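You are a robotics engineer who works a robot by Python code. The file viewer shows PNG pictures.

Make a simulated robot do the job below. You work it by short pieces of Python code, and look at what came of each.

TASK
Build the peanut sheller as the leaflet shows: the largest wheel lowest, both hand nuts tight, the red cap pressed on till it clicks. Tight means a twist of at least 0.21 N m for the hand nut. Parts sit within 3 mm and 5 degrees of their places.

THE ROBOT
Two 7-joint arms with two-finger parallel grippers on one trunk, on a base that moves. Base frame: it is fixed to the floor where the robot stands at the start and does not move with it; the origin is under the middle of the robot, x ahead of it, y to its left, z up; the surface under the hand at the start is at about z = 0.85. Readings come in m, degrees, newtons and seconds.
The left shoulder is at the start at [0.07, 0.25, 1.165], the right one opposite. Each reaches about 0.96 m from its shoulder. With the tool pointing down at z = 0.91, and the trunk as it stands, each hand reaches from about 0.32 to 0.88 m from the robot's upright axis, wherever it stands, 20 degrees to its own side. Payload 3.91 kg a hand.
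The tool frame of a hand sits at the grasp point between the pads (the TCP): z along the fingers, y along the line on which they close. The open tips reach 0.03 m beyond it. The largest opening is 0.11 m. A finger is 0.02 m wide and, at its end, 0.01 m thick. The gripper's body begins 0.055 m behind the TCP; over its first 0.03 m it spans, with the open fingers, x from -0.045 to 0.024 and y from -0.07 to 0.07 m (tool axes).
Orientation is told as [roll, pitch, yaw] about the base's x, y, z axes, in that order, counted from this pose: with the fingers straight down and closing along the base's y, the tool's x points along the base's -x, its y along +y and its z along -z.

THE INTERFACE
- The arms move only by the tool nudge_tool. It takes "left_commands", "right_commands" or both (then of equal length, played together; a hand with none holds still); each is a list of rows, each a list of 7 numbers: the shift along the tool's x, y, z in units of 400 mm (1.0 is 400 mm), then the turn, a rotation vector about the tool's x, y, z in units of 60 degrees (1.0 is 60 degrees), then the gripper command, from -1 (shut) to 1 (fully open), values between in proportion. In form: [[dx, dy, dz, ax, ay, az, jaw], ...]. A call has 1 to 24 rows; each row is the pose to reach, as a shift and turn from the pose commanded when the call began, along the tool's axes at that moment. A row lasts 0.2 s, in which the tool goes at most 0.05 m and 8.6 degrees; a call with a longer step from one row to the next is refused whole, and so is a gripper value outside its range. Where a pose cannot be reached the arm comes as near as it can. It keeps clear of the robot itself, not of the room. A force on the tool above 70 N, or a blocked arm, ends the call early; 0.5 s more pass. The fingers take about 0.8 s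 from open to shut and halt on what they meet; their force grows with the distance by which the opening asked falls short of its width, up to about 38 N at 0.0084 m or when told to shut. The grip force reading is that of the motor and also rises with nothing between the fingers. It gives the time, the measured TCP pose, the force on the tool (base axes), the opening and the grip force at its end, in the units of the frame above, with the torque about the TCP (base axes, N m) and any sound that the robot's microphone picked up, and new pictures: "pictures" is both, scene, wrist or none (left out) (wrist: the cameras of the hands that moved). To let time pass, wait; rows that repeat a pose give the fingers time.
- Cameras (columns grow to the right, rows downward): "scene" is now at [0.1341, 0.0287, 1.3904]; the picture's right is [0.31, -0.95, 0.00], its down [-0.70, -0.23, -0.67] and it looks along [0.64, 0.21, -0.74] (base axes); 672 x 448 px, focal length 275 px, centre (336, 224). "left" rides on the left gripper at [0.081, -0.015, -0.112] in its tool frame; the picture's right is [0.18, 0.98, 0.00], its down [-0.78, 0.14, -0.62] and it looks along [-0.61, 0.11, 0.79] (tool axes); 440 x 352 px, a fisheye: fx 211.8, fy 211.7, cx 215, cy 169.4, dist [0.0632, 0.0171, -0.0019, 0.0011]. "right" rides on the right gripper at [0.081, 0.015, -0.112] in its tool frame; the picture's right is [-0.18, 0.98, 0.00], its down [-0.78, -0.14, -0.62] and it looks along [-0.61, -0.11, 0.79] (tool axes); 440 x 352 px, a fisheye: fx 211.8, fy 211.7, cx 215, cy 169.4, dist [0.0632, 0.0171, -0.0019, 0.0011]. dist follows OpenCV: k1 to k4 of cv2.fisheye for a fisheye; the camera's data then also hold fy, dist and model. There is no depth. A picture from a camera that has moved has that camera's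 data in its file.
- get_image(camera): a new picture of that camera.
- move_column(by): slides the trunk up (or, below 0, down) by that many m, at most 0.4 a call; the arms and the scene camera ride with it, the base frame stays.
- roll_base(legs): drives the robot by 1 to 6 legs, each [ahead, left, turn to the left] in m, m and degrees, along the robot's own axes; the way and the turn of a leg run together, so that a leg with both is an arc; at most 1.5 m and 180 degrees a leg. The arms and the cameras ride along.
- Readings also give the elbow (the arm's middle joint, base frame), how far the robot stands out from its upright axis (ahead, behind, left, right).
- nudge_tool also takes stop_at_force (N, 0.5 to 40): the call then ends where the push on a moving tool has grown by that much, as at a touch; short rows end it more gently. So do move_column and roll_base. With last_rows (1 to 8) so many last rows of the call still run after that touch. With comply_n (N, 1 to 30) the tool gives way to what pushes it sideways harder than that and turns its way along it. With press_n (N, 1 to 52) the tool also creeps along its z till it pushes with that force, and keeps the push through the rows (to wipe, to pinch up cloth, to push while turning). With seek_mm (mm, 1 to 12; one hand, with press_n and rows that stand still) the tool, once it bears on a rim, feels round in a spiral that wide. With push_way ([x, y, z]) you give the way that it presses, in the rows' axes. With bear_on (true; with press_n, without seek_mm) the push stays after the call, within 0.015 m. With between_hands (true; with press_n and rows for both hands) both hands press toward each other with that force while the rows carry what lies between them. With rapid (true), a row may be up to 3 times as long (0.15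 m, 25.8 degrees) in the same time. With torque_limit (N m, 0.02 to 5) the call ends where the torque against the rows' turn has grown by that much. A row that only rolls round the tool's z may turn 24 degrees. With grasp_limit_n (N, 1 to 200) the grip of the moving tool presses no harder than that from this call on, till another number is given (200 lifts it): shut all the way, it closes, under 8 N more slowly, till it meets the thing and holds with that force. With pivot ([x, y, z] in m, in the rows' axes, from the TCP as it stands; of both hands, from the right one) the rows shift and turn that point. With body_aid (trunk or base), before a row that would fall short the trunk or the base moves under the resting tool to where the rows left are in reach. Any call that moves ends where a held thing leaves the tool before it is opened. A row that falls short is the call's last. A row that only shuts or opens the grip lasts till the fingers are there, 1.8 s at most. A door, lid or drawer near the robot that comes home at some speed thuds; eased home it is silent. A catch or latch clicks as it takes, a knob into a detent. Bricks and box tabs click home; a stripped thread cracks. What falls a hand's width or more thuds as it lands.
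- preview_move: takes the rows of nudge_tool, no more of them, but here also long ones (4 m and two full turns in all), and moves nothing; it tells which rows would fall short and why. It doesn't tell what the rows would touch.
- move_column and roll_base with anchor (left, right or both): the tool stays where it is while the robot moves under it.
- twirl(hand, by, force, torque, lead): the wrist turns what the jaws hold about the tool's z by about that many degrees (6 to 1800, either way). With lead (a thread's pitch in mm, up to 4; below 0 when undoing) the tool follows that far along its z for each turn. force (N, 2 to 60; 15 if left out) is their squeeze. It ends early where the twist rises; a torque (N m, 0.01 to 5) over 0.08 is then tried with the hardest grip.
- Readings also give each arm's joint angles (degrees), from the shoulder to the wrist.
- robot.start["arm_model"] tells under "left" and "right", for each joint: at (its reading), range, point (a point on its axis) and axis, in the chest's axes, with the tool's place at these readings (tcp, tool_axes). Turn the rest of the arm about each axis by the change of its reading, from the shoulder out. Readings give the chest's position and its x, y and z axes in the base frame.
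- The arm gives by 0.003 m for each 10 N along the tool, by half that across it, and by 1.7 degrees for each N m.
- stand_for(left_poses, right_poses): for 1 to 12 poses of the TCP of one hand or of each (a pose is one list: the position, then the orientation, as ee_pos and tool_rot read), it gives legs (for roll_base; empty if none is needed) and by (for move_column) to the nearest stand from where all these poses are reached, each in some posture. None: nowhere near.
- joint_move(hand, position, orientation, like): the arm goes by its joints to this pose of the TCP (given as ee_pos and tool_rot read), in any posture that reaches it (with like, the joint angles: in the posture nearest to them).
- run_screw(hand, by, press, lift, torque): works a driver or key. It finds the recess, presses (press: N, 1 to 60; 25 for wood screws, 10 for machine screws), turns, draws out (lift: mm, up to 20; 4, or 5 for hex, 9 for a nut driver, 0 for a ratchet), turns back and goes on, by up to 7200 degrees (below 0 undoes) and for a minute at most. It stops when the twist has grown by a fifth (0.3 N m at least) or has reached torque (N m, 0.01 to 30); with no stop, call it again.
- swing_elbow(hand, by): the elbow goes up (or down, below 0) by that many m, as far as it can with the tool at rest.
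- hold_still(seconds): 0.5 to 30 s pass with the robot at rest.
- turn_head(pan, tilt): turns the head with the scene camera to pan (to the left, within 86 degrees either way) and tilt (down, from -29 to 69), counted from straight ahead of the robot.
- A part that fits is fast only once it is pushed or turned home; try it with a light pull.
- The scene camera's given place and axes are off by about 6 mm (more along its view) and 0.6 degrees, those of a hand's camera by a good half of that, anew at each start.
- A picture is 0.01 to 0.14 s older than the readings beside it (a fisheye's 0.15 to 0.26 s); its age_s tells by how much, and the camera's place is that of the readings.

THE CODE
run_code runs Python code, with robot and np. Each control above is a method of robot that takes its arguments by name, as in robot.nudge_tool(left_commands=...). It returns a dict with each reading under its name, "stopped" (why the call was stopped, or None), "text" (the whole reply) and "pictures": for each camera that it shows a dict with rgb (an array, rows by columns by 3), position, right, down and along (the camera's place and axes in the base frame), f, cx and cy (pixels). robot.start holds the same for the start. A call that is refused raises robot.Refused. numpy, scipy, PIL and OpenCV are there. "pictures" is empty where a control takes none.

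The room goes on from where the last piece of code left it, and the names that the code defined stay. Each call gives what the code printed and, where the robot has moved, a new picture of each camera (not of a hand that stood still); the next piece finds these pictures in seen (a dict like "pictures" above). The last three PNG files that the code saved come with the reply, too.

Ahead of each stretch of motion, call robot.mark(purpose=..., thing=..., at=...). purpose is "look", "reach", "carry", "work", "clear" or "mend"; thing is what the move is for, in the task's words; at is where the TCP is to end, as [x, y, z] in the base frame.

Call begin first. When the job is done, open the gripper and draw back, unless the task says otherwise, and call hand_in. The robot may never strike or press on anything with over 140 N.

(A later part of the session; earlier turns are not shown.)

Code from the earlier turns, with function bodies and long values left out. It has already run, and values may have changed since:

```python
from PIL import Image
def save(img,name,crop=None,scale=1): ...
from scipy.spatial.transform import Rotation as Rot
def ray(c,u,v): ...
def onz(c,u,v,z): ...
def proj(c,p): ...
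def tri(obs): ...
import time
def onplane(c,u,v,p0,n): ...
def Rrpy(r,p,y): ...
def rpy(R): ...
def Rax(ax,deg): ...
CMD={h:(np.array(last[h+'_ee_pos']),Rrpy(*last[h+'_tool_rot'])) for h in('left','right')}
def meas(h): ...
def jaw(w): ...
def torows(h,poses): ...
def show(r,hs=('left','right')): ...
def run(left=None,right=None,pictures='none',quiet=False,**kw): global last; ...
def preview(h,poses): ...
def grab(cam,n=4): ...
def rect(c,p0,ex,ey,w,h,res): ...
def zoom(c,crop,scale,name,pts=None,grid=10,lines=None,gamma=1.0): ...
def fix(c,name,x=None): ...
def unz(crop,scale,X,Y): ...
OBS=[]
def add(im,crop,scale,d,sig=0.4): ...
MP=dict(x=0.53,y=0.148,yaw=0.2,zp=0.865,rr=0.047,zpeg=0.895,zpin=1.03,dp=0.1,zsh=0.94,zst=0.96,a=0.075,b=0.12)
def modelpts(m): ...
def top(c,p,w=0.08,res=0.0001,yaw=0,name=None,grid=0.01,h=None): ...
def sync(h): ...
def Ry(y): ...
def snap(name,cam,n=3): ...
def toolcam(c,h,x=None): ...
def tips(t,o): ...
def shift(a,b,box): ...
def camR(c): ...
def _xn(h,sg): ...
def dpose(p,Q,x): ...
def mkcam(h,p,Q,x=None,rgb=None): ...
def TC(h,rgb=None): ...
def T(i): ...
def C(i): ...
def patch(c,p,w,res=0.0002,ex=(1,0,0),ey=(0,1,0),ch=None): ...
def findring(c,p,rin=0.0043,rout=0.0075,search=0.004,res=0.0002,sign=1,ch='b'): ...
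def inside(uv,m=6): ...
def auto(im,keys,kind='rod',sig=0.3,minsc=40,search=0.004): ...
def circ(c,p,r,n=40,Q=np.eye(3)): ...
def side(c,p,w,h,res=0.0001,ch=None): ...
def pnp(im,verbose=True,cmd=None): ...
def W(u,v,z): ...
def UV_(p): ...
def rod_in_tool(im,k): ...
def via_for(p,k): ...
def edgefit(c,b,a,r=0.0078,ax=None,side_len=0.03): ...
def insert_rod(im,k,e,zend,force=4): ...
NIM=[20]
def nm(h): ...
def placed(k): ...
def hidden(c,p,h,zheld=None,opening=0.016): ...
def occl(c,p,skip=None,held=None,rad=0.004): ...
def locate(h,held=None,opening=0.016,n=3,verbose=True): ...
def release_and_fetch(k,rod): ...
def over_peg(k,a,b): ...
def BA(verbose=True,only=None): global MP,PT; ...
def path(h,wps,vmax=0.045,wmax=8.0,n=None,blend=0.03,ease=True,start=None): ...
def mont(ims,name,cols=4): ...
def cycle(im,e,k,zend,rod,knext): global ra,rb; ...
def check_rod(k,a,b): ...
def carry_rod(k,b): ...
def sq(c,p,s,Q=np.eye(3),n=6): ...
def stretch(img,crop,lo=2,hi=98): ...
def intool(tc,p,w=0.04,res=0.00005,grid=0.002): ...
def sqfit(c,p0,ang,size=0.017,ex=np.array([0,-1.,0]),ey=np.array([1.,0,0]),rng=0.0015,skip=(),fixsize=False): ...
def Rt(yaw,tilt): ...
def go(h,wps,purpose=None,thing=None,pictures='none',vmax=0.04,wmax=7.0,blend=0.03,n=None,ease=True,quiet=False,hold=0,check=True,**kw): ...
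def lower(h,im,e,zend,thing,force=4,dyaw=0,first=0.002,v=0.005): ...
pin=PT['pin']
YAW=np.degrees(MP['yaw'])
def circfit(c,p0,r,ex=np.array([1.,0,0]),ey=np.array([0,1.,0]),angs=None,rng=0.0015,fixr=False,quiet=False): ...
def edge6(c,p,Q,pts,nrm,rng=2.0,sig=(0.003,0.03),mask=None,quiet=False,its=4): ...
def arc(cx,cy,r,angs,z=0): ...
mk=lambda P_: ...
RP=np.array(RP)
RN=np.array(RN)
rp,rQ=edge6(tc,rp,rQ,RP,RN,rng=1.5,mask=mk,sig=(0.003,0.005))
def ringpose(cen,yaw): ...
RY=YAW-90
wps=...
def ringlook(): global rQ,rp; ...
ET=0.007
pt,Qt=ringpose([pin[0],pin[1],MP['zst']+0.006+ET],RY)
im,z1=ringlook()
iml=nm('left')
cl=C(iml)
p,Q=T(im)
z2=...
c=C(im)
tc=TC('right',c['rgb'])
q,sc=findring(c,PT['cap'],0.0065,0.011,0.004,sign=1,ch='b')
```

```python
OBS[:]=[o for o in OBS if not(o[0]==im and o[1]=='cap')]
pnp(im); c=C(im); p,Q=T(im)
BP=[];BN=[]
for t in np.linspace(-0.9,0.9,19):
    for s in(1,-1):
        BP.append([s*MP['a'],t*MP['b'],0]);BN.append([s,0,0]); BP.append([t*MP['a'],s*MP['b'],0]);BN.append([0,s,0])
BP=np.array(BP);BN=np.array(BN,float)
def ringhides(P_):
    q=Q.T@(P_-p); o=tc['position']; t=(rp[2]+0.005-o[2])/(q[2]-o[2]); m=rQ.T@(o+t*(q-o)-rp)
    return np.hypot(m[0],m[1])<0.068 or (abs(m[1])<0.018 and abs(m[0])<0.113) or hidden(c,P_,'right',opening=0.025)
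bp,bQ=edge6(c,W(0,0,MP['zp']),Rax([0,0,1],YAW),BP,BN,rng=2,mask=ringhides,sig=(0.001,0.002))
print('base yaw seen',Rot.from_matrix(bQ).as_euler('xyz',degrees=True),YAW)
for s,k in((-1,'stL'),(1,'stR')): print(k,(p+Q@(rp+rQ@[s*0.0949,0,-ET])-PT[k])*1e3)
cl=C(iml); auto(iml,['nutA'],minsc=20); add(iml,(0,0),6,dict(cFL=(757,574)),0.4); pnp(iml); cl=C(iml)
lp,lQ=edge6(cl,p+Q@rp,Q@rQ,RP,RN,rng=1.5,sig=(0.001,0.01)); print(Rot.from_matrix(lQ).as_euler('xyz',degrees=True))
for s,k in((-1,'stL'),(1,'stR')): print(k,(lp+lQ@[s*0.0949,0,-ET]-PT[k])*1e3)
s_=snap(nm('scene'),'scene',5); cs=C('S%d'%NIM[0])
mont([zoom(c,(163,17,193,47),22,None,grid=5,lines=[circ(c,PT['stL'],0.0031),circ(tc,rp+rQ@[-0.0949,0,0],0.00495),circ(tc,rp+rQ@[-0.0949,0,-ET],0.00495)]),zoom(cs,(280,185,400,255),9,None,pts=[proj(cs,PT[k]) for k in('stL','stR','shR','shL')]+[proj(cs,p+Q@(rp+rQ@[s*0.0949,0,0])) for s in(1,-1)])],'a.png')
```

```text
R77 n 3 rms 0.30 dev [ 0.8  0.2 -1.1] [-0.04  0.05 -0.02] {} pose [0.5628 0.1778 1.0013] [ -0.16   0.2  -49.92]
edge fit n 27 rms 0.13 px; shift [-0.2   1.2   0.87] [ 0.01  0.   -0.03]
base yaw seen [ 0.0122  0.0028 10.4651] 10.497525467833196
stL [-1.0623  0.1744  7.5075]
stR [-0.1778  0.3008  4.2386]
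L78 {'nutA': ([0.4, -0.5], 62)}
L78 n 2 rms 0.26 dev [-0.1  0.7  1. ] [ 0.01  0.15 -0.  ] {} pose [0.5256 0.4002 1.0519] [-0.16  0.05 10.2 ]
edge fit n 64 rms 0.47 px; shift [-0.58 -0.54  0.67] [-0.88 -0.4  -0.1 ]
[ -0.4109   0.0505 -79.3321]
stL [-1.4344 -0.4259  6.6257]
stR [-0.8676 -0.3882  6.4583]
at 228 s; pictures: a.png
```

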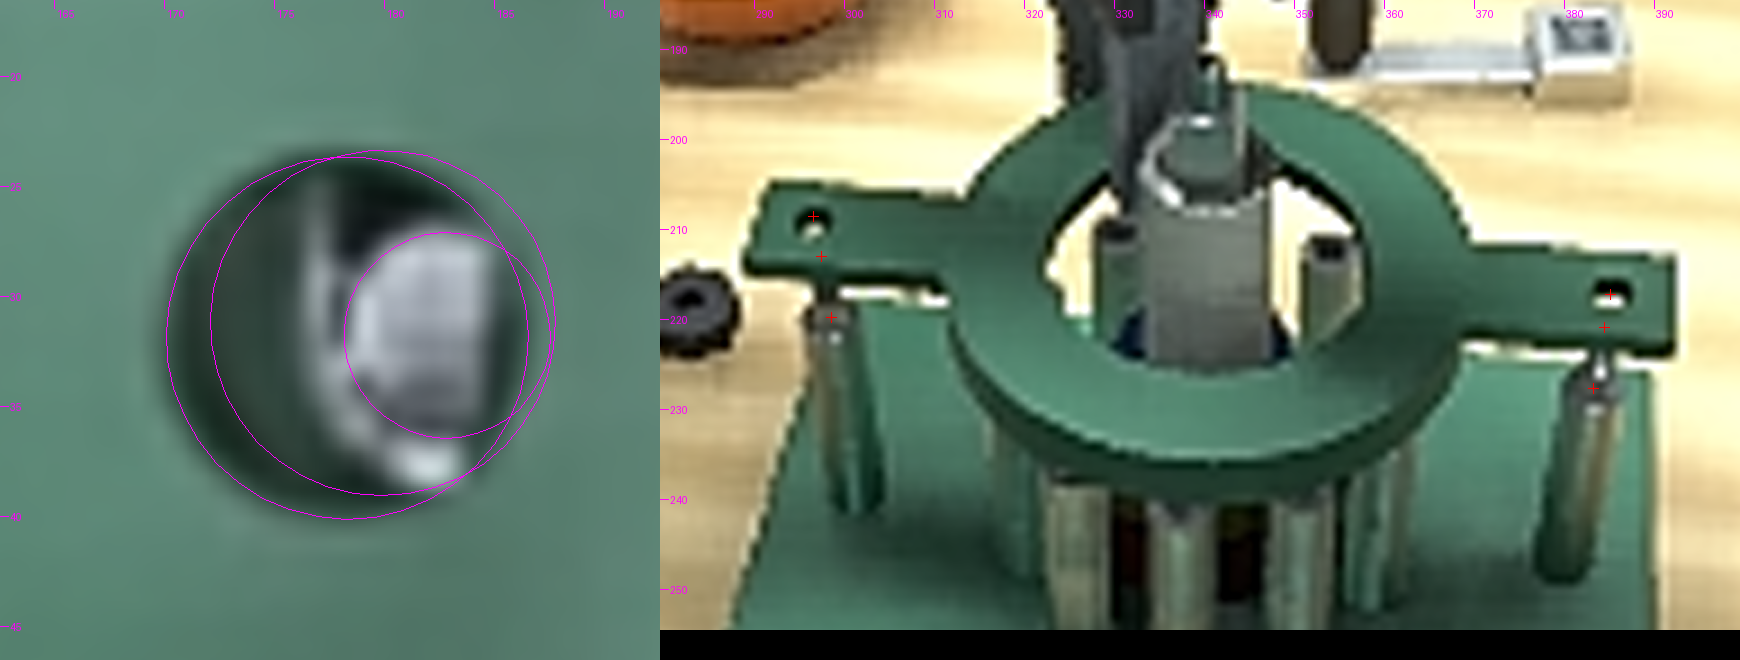

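```python
for cam in ['scene','left','right']:
    r=robot.get_image(camera=cam)
    Image.fromarray(r['pictures'][cam]['rgb']).resize((r['pictures'][cam]['rgb'].shape[1]*2,r['pictures'][cam]['rgb'].shape[0]*2),Image.LANCZOS).save(cam+'_now.png')
```

```text
at 228 s; pictures: scene_now.png, left_now.png, right_now.png
```

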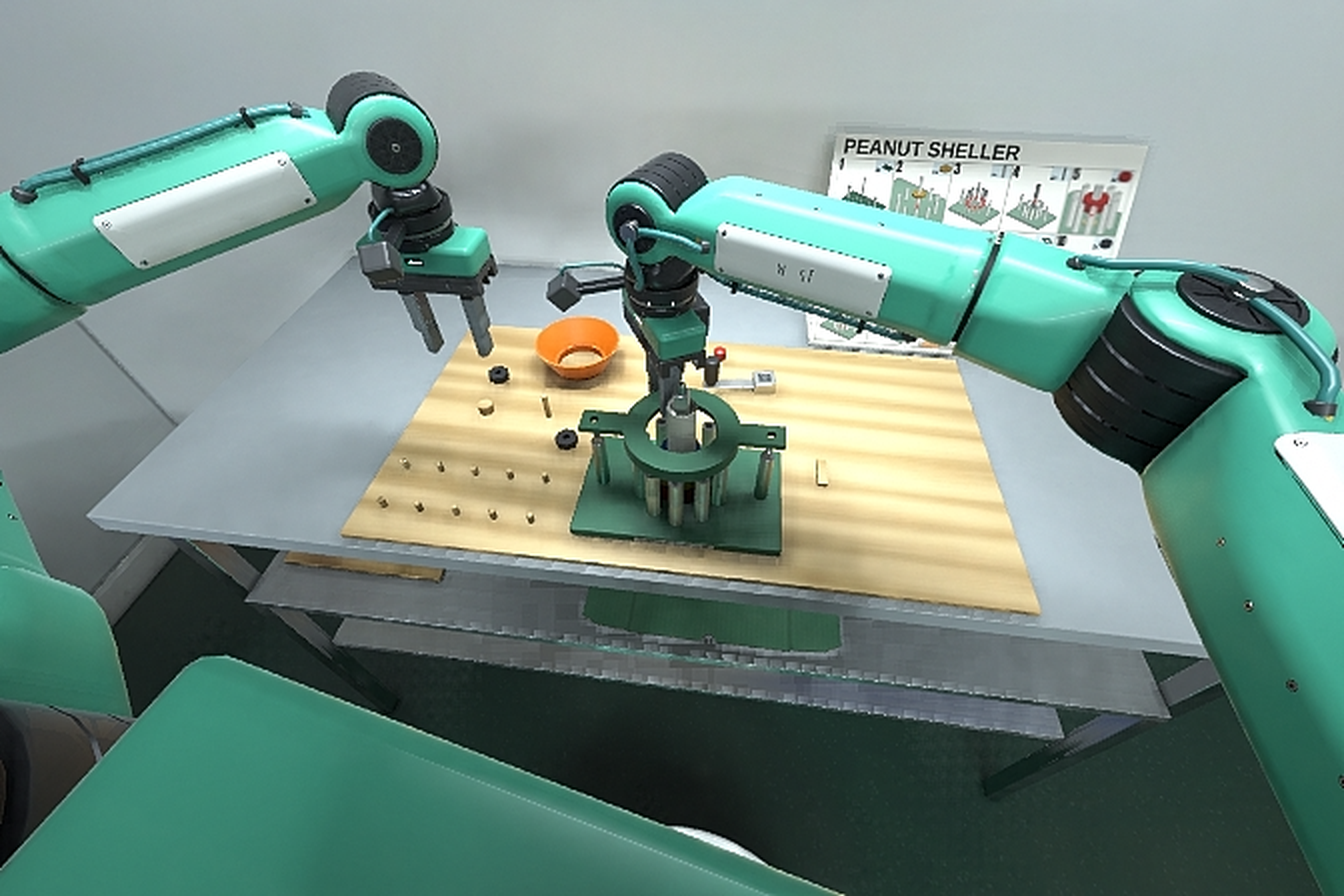

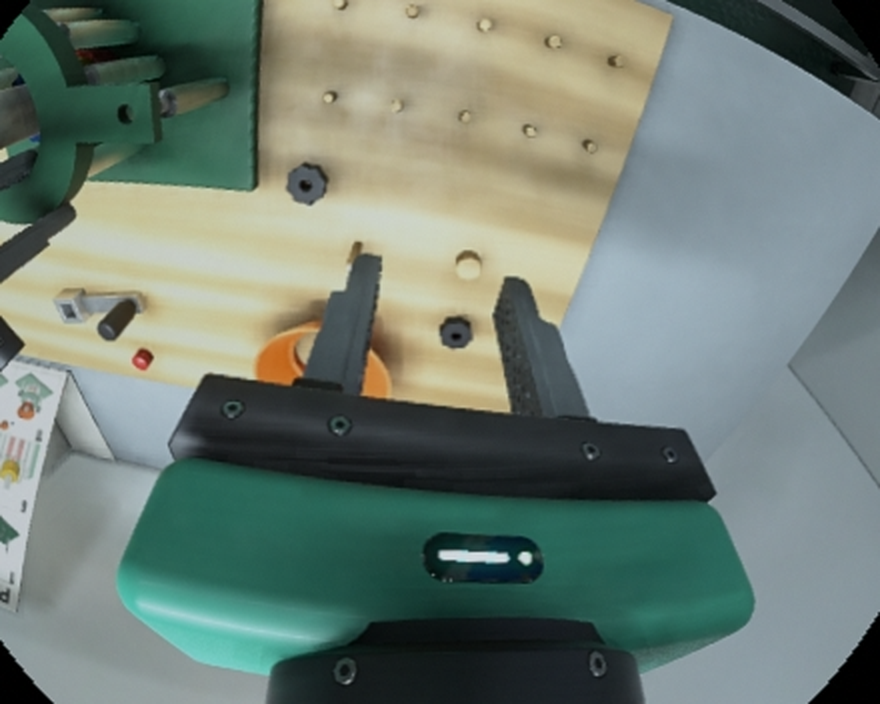

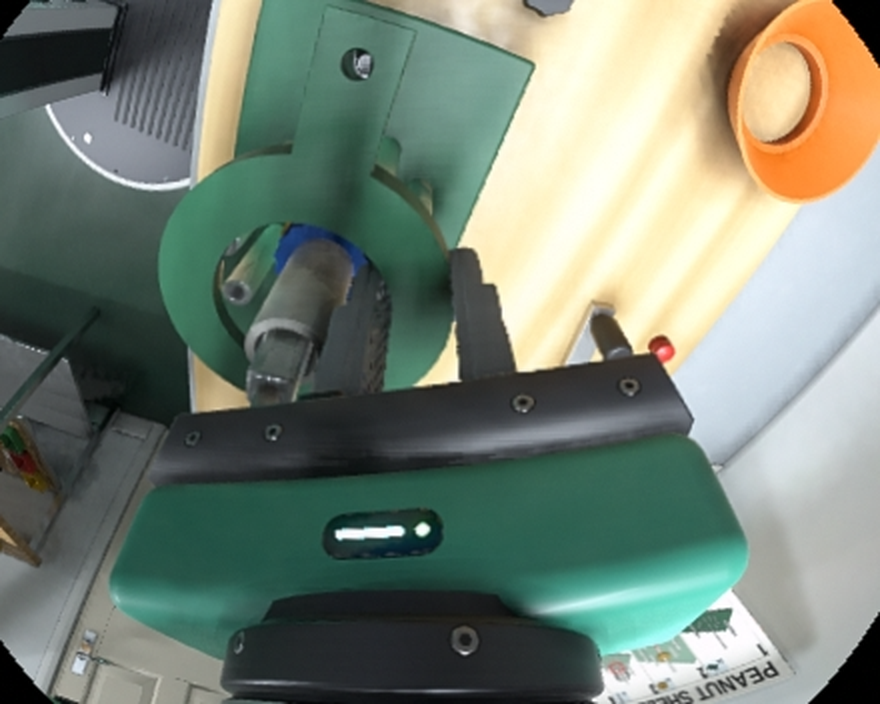

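```python
r=lower('right','R77',[-0.0007,0,0],0.9885,'green ring',force=6,dyaw=-0.2,v=0.004)
print(r['text'])
time.sleep(0.3) if 'time' in globals() else None
cl=snap('Lr1','left',3); cr=snap('Rr1','right',3); cs=snap('Sr1','scene',3)
mont([zoom(cl,(0,0,150,120),6,None),zoom(cr,(100,0,250,120),6,None)],'a.png',2)
zoom(cs,(270,180,410,290),9,'b.png')
```

```text
t 229.8 stopped: None | sound: None
  right pos [0.5629, 0.1775, 0.9886] rot [0.0, 0.2, -50.4] F [-0.2, -0.2, -2.7] T [0.1, -0.09, 0.01] open 0.0252 grip 37.9 q [92.7, -6.6, -90.3, 71.7, -87.3, 89.9, -51.3]
t: 229.8
left_ee_pos: [0.5257, 0.3994, 1.0509]
left_tool_rot: [-0.2, -0.1, 10.2]
left_contact_force: [0.2, -0.6, 0.7]
left_wrist_torque: [0.06, -0.02, 0.01]
left_opening: 0.0469
left_grasp_force: 0.0
left_joint angles: [100.3, 69.3, -89.6, 108.7, 96.5, -98.1, 50.1]
left_elbow: [0.2288, 0.6159, 1.1905]
right_ee_pos: [0.5629, 0.1775, 0.9886]
right_tool_rot: [0.0, 0.2, -50.4]
right_contact_force: [-0.2, -0.2, -2.7]
right_wrist_torque: [0.1, -0.09, 0.01]
right_opening: 0.0252
right_grasp_force: 37.9
right_joint angles: [92.7, -6.6, -90.3, 71.7, -87.3, 89.9, -51.3]
right_elbow: [0.4646, -0.1838, 1.179]
right joints allow a turn about the tool's z of: [220.0, -120.0]
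trunk travel left (down, up): [-0.598, 0.342]
robot x, y, heading: [-0.0009, -0.0001, 0.3]
stands out: [0.622, 0.29, 0.693, 0.313]
chest position: [0.0049, 0.0028, 1.1607]
chest axes: [[1.0, 0.0, -0.0042], [0.0, 1.0, -0.0022], [0.0042, 0.0022, 1.0]]
head pan, tilt: [18.2, 47.5]
at 230 s; pictures: scene, right, a.png, b.png
```

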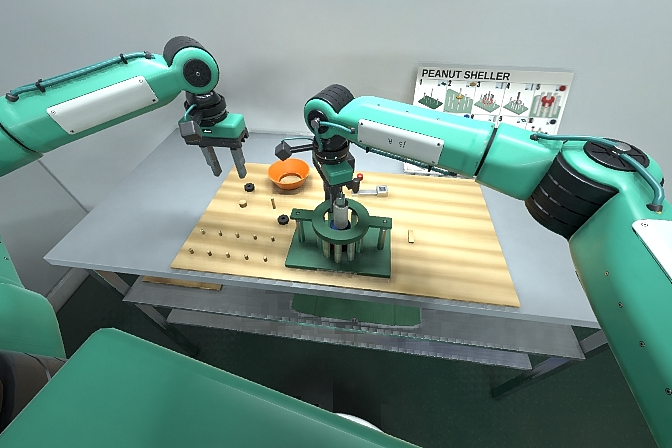

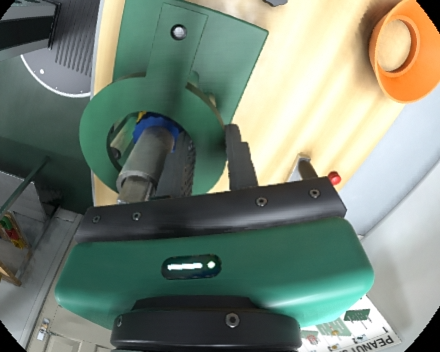

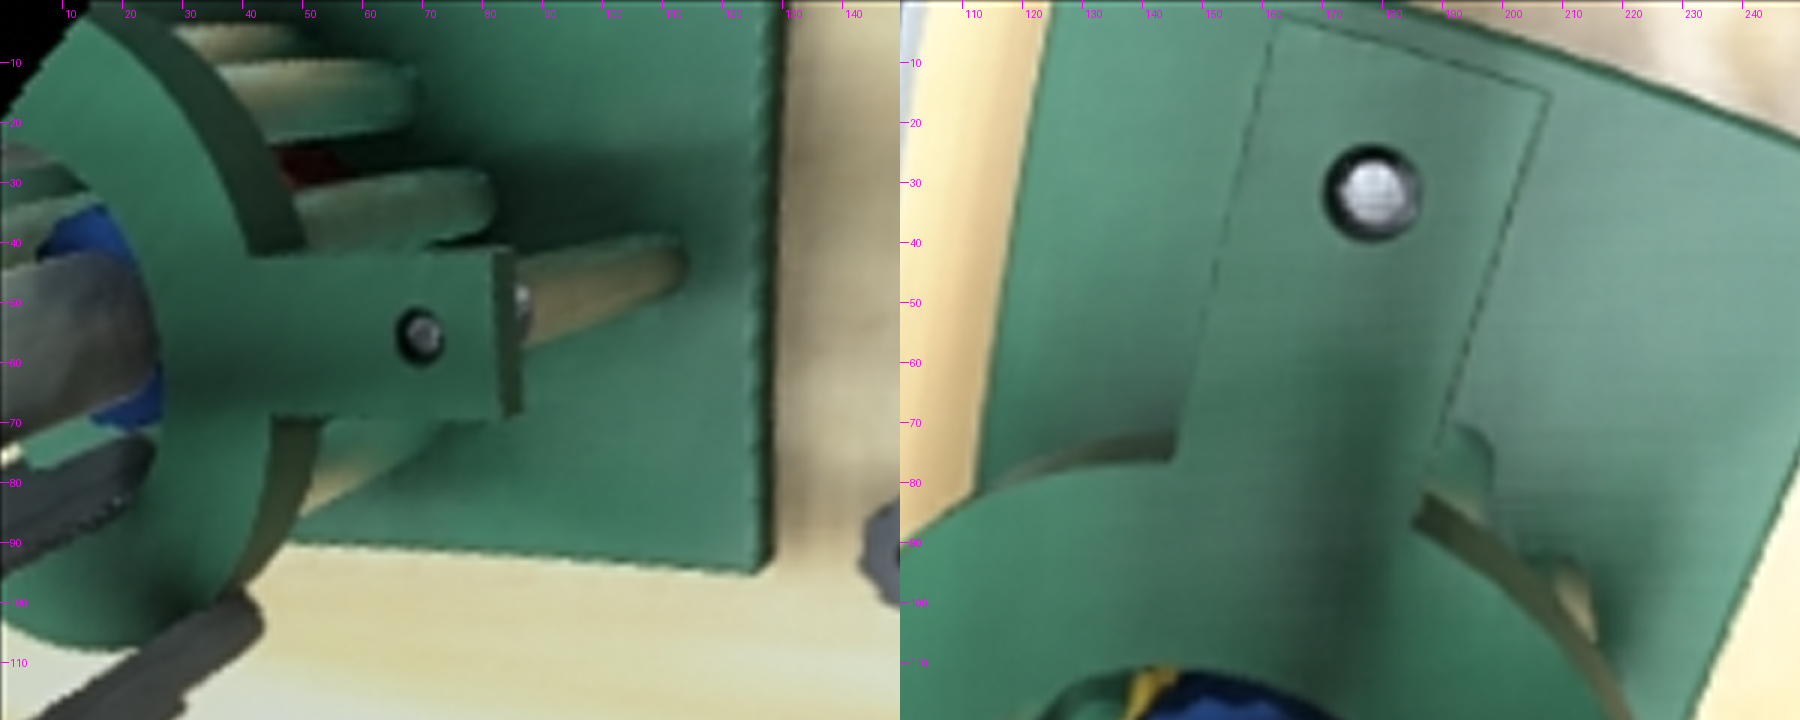

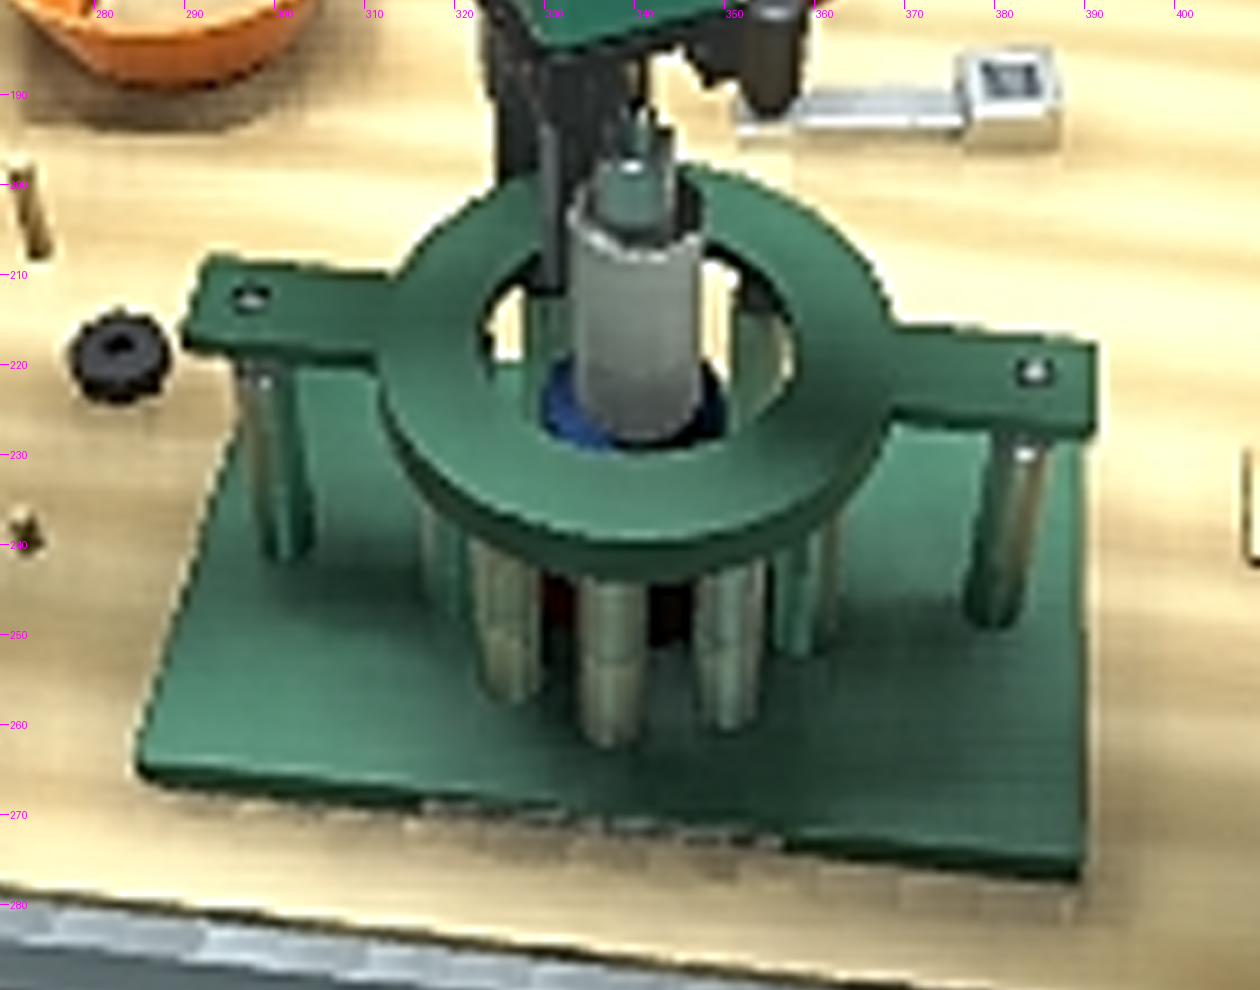

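```python
p,Q=CMD['right']
robot.mark(purpose='clear',thing='green ring',at=[float(x) for x in p])
r=run(right=[(p,Q,jaw(0.034))]*3)
cl=snap('Lr2','left',3); cr=snap('Rr2','right',3); cs=snap('Sr2','scene',3)
mont([zoom(cl,(0,0,150,120),6,None),zoom(cr,(70,0,270,200),4,None)],'a.png',2)
zoom(cs,(270,180,410,290),9,'b.png')
```

```text
t 230.8 stopped: None | sound: None
  right pos [0.5628, 0.1773, 0.9885] rot [-0.1, 0.2, -50.4] F [0.7, -0.1, -0.5] T [-0.02, 0.0, 0.01] open 0.0339 grip 0.0 q [92.7, -6.6, -90.3, 71.6, -87.2, 90.0, -51.4]
at 231 s; pictures: scene, right, a.png, b.png
```

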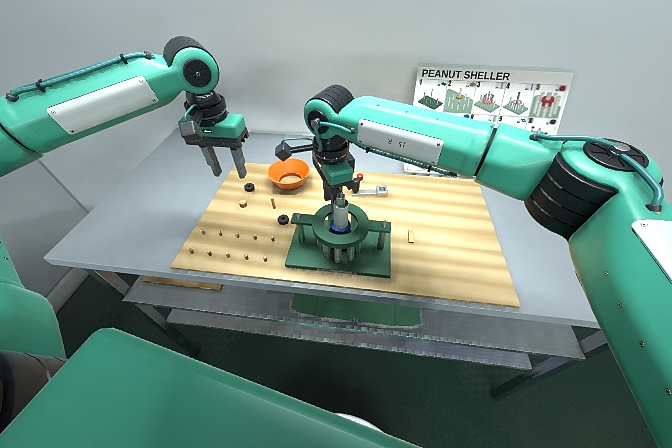

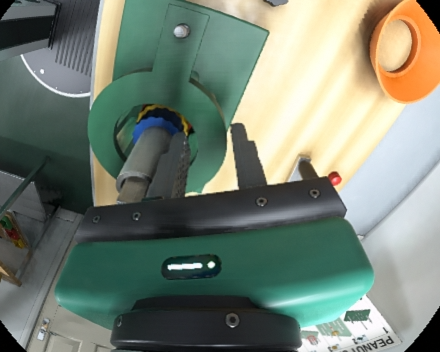

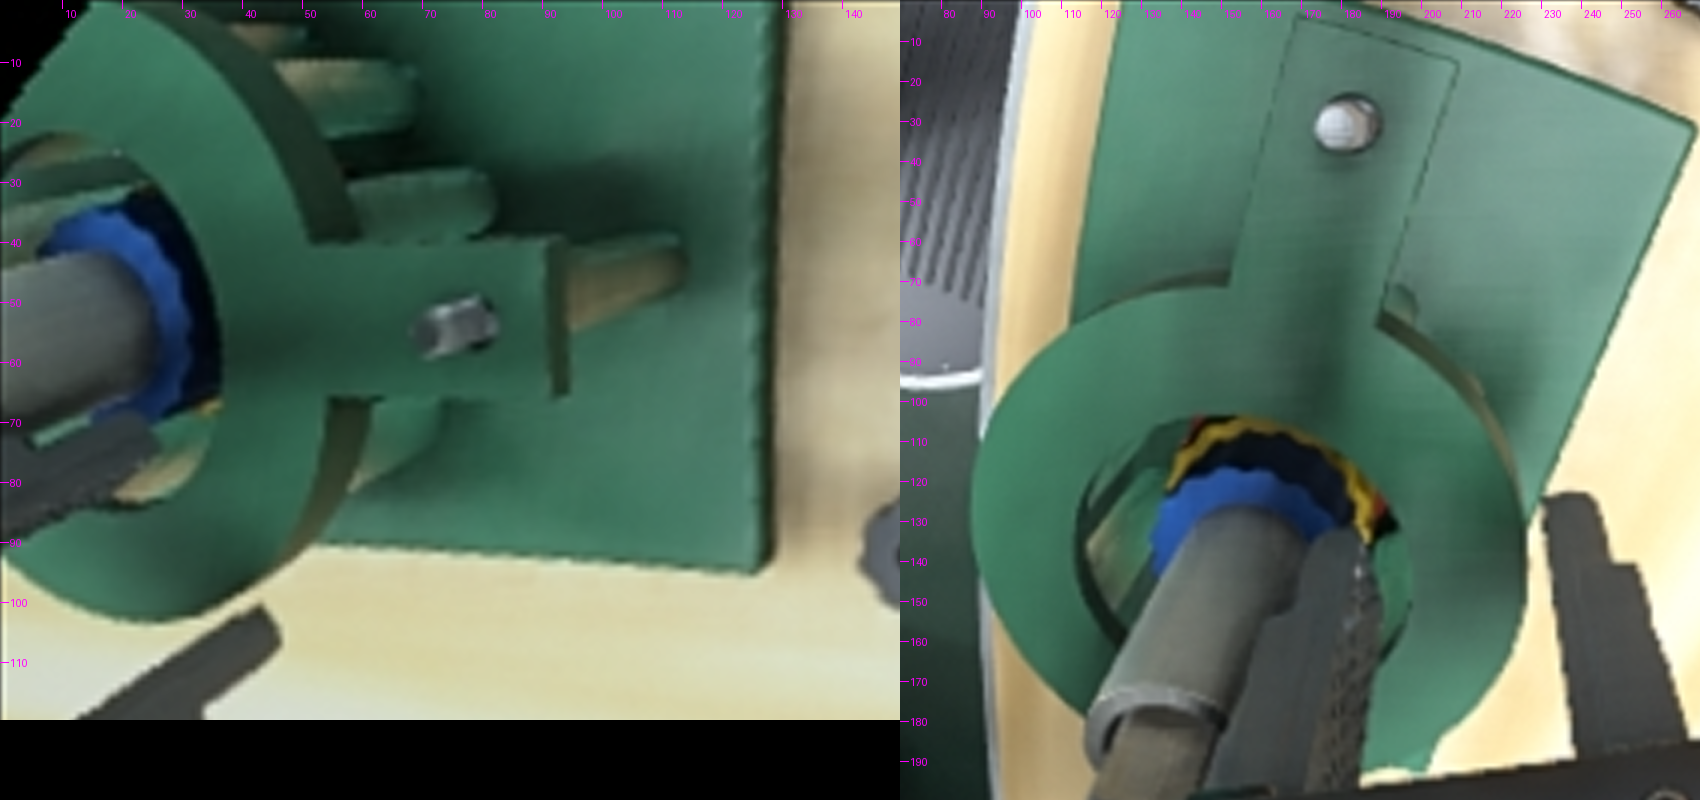

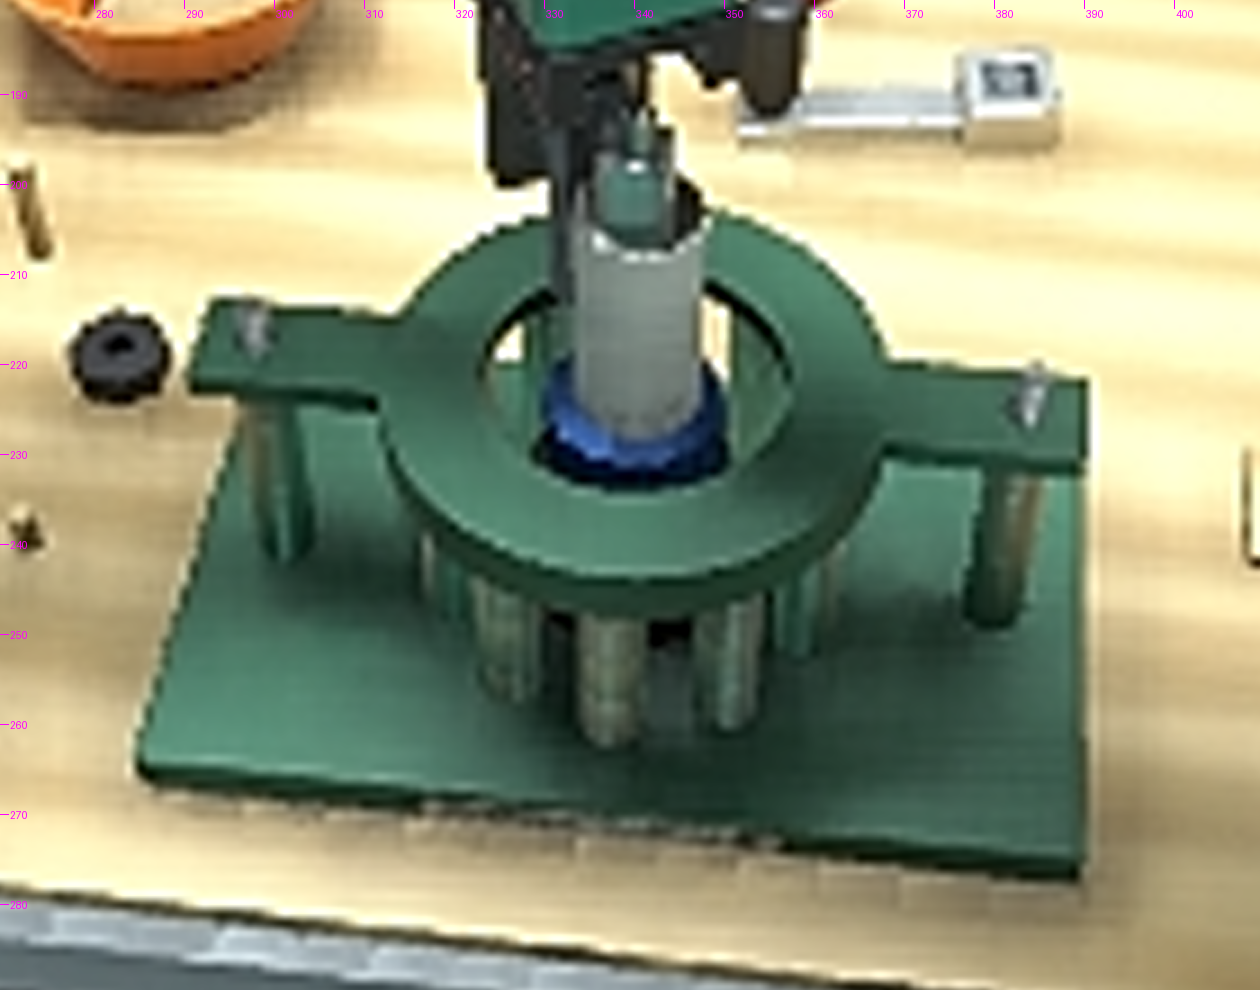

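```python
print([ (o[1],round(o[2],1),round(o[3],1)) for o in OBS if o[0]=='L78'], [ (o[1],round(o[2],1),round(o[3],1)) for o in OBS if o[0]=='R77'])
print(RP[:,2].min(),RP[:,2].max(),len(RP), ET)
cL=mkcam('left',*T('L78'),rgb=cl['rgb'])
Qr=Rax([0,0,1],-79.5); pr_=np.array([*pin[:2],0.951])
mk=lambda P_: (np.linalg.norm(proj(cL,P_)-[10,85])<18) or (np.linalg.norm(proj(cL,P_)-[35,108])<14) or proj(cL,P_)[0]<8
a=edge6(cL,pr_,Qr,RP,RN,rng=2.5,mask=mk,sig=(0.003,0.03)); print(a[0],Rot.from_matrix(a[1]).as_euler('xyz',degrees=True))
cS=C('Sr2')
mont([zoom(cL,(0,0,150,120),6,None,pts=[proj(cL,pr_+Qr@q) for q in RP]+[proj(cL,PT['stL'])]),zoom(cS,(280,190,400,280),8,None,pts=[proj(cS,pr_+Qr@q) for q in RP]+[proj(cS,PT[k]) for k in ('stL','stR','cNL','cNR','pin')])],'a.png',2)
```

```text
[('nutA', np.float64(152.2), np.float64(92.6)), ('cFL', 125.8, 95.2)] [('cFL', 267.4, 32.2), ('t6', 118.0, 146.0), ('stL', np.float64(182.8), np.float64(31.9))]
0.0 0.0 149 0.007
edge fit n 62 rms 0.70 px; shift [-0.19  1.34  0.84] [2.49 0.3  0.32]
[0.5258 0.1464 0.9518] [  0.1689   2.4996 -79.1743]
at 231 s; pictures: a.png
```

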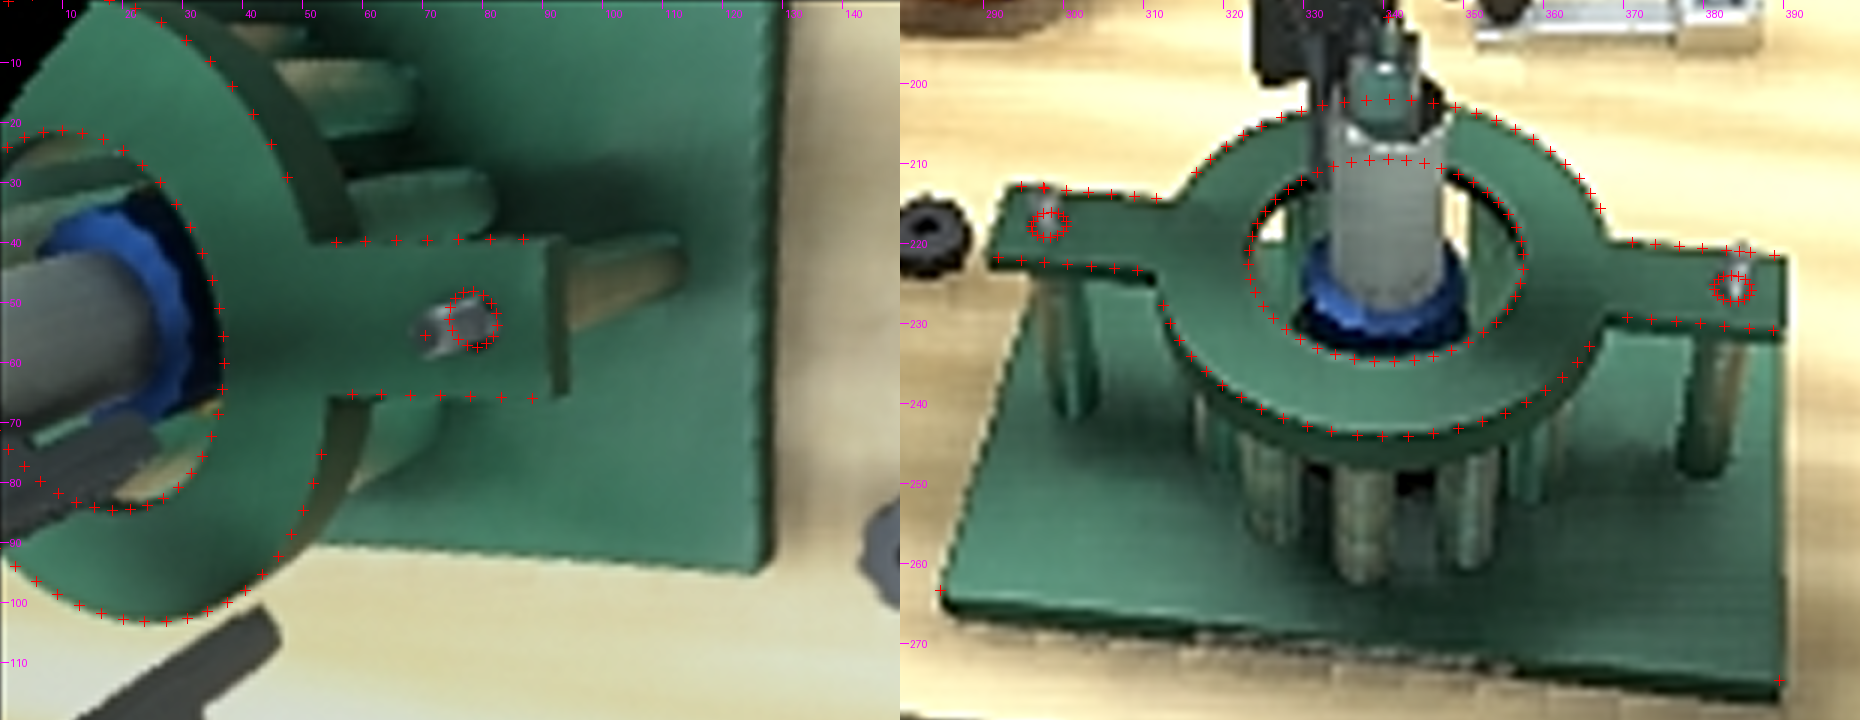

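```python
p,Q=CMD['right']
r=go('right',[(p+[0.001,0.001,0.075],None,None),(np.array([0.585,0.150,1.105]),Ry(-58),None),(np.array([0.62,-0.02,1.105]),Ry(-115),jaw(0.045)),(np.array([0.63,-0.18,1.06]),Ry(-170),jaw(0.05))],'clear','green ring',vmax=0.04,wmax=8,blend=0.02,ease='soft',hold=1)
cl=snap('Lr3','left',3); cr=snap('Rr3','right',3); cs=snap('Sr3','scene',3)
zoom(cs,(220,150,410,290),7,'b.png')
cL=mkcam('left',*T('L78'),rgb=cl['rgb'])
mont([top(cL,PT['nutA'],0.05,0.0001),top(cL,PT['nutB'],0.05,0.0001),zoom(C('Rr3'),(0,90,130,220),5,None,pts=[proj(C('Rr3'),PT[k]) for k in ('stR','stL','pin','cFR','cNR')])],'a.png')
```

```text
t 235.5 stopped: None | sound: None
  right pos [0.6281, -0.1823, 1.0581] rot [-0.1, 0.4, -170.1] F [0.1, 1.1, 0.5] T [0.02, 0.01, -0.02] open 0.05 grip 0.1 q [100.3, 37.0, -91.5, 92.1, -81.9, 93.9, 45.4]
  err mm [-1.9 -2.3 -1.9] deg [ 0.17 -0.38 -0.1 ]
at 236 s; pictures: scene, right, b.png, a.png
```

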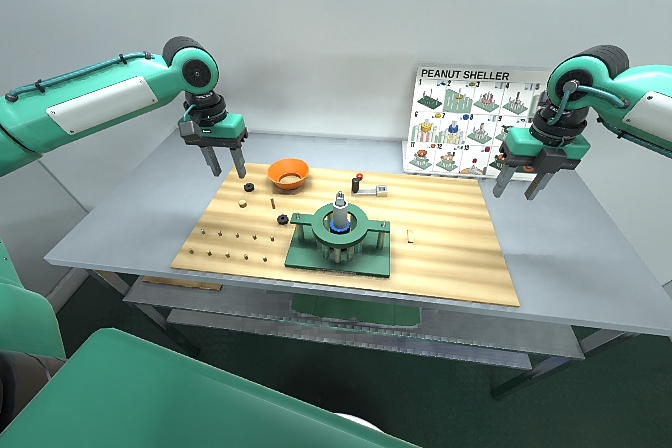

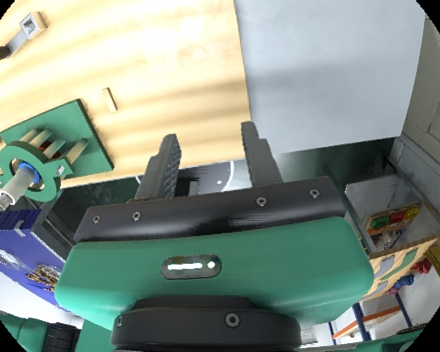

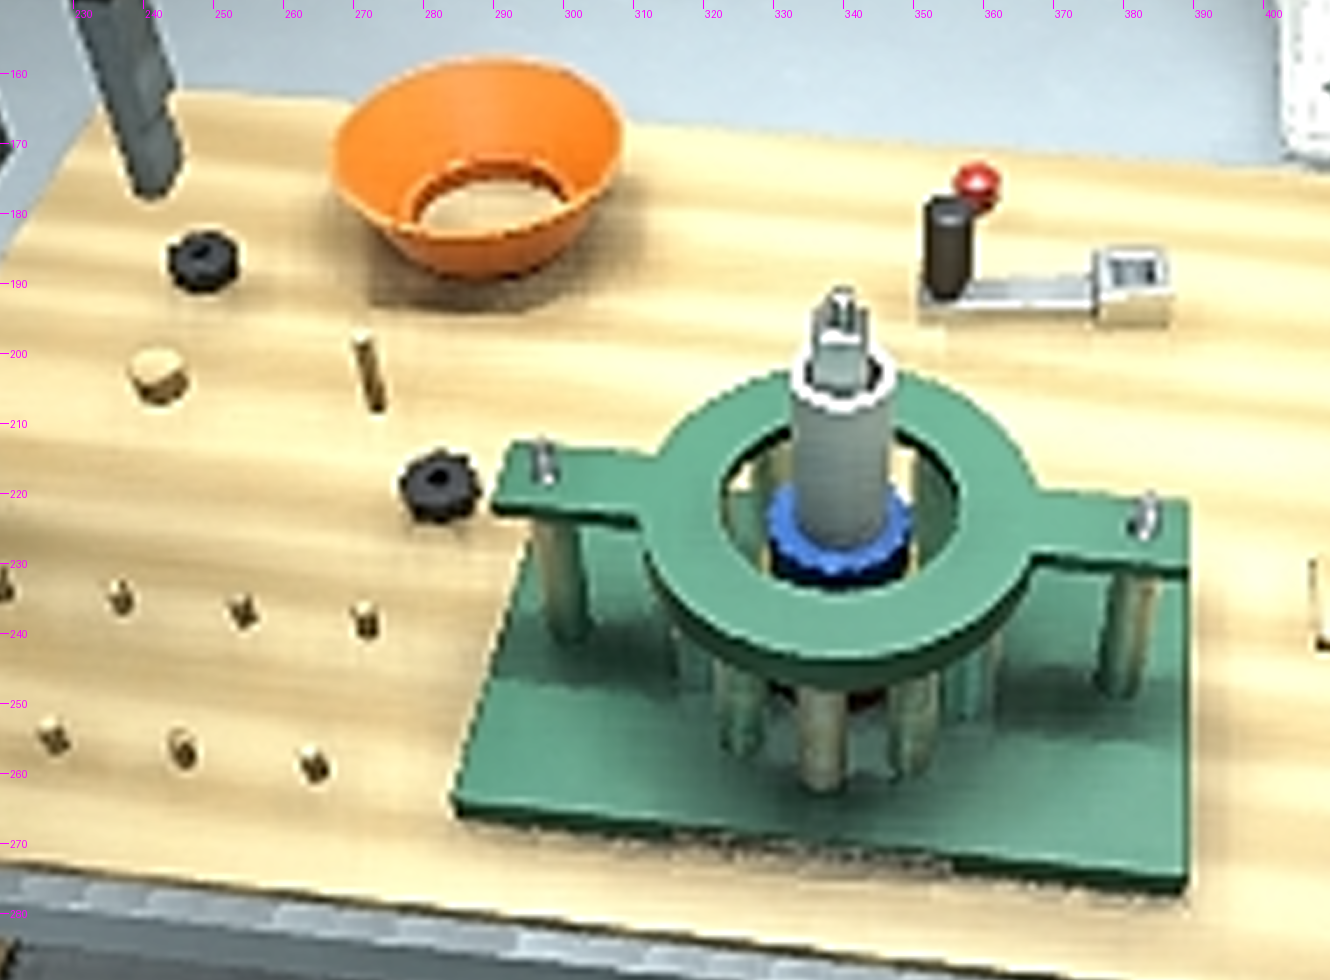

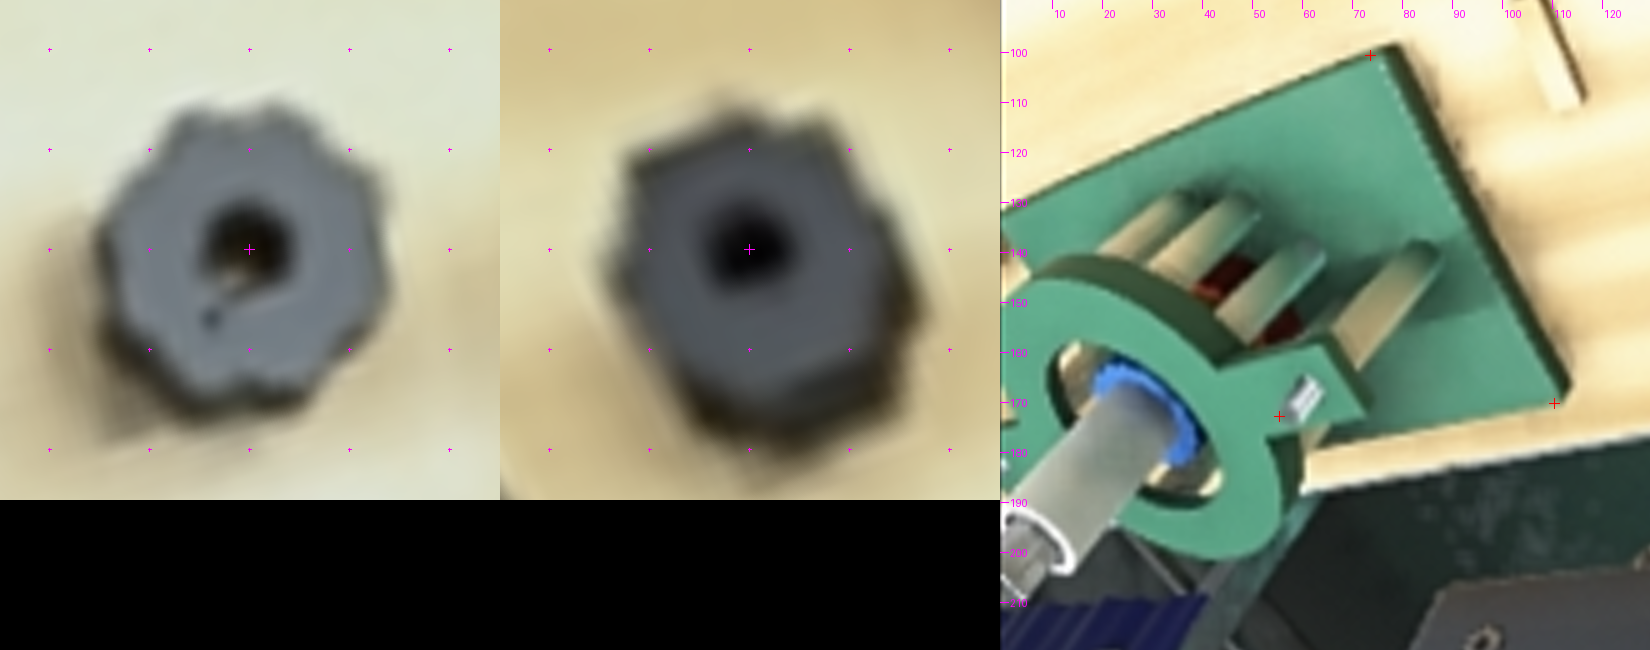

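```python
nA=PT['nutA']
r=go('left',[(np.array([nA[0],nA[1]+0.004,0.985]),Ry(5.5),jaw(0.044)),(np.array([nA[0],nA[1],0.930]),Ry(5.5),jaw(0.044))],'reach','hand nut',vmax=0.035,blend=0.03,ease='soft',hold=1)
im=nm('left'); snap(im,'left',4); c=C(im); print(im,T(im))
tc=TC('left',c['rgb'])
zoom(c,(0,0,340,200),5,'a.png',pts=[proj(c,PT[k]) for k in ('nutA','nutB','cFL','stL','cap','crank','knob')])
top(c,nA,0.06,0.0001,name='b.png')
```

```text
t 238.2 stopped: None | sound: None
  left pos [0.562, 0.3136, 0.9302] rot [0.1, 0.0, 5.6] F [0.6, -0.3, -0.1] T [-0.02, 0.01, 0.02] open 0.0447 grip 0.0 q [87.6, 57.8, -93.4, 106.6, 87.0, -85.1, 54.6]
  err mm [ 1.2 -0.   0.2] deg [0.1  0.01 0.1 ]
L80 (array([0.562 , 0.3136, 0.9302]), array([[-0.9952, -0.0976, -0.0002],
       [-0.0976,  0.9952,  0.0017],
       [ 0.    ,  0.0017, -1.    ]]))
at 238 s; pictures: scene, left, a.png, b.png
```

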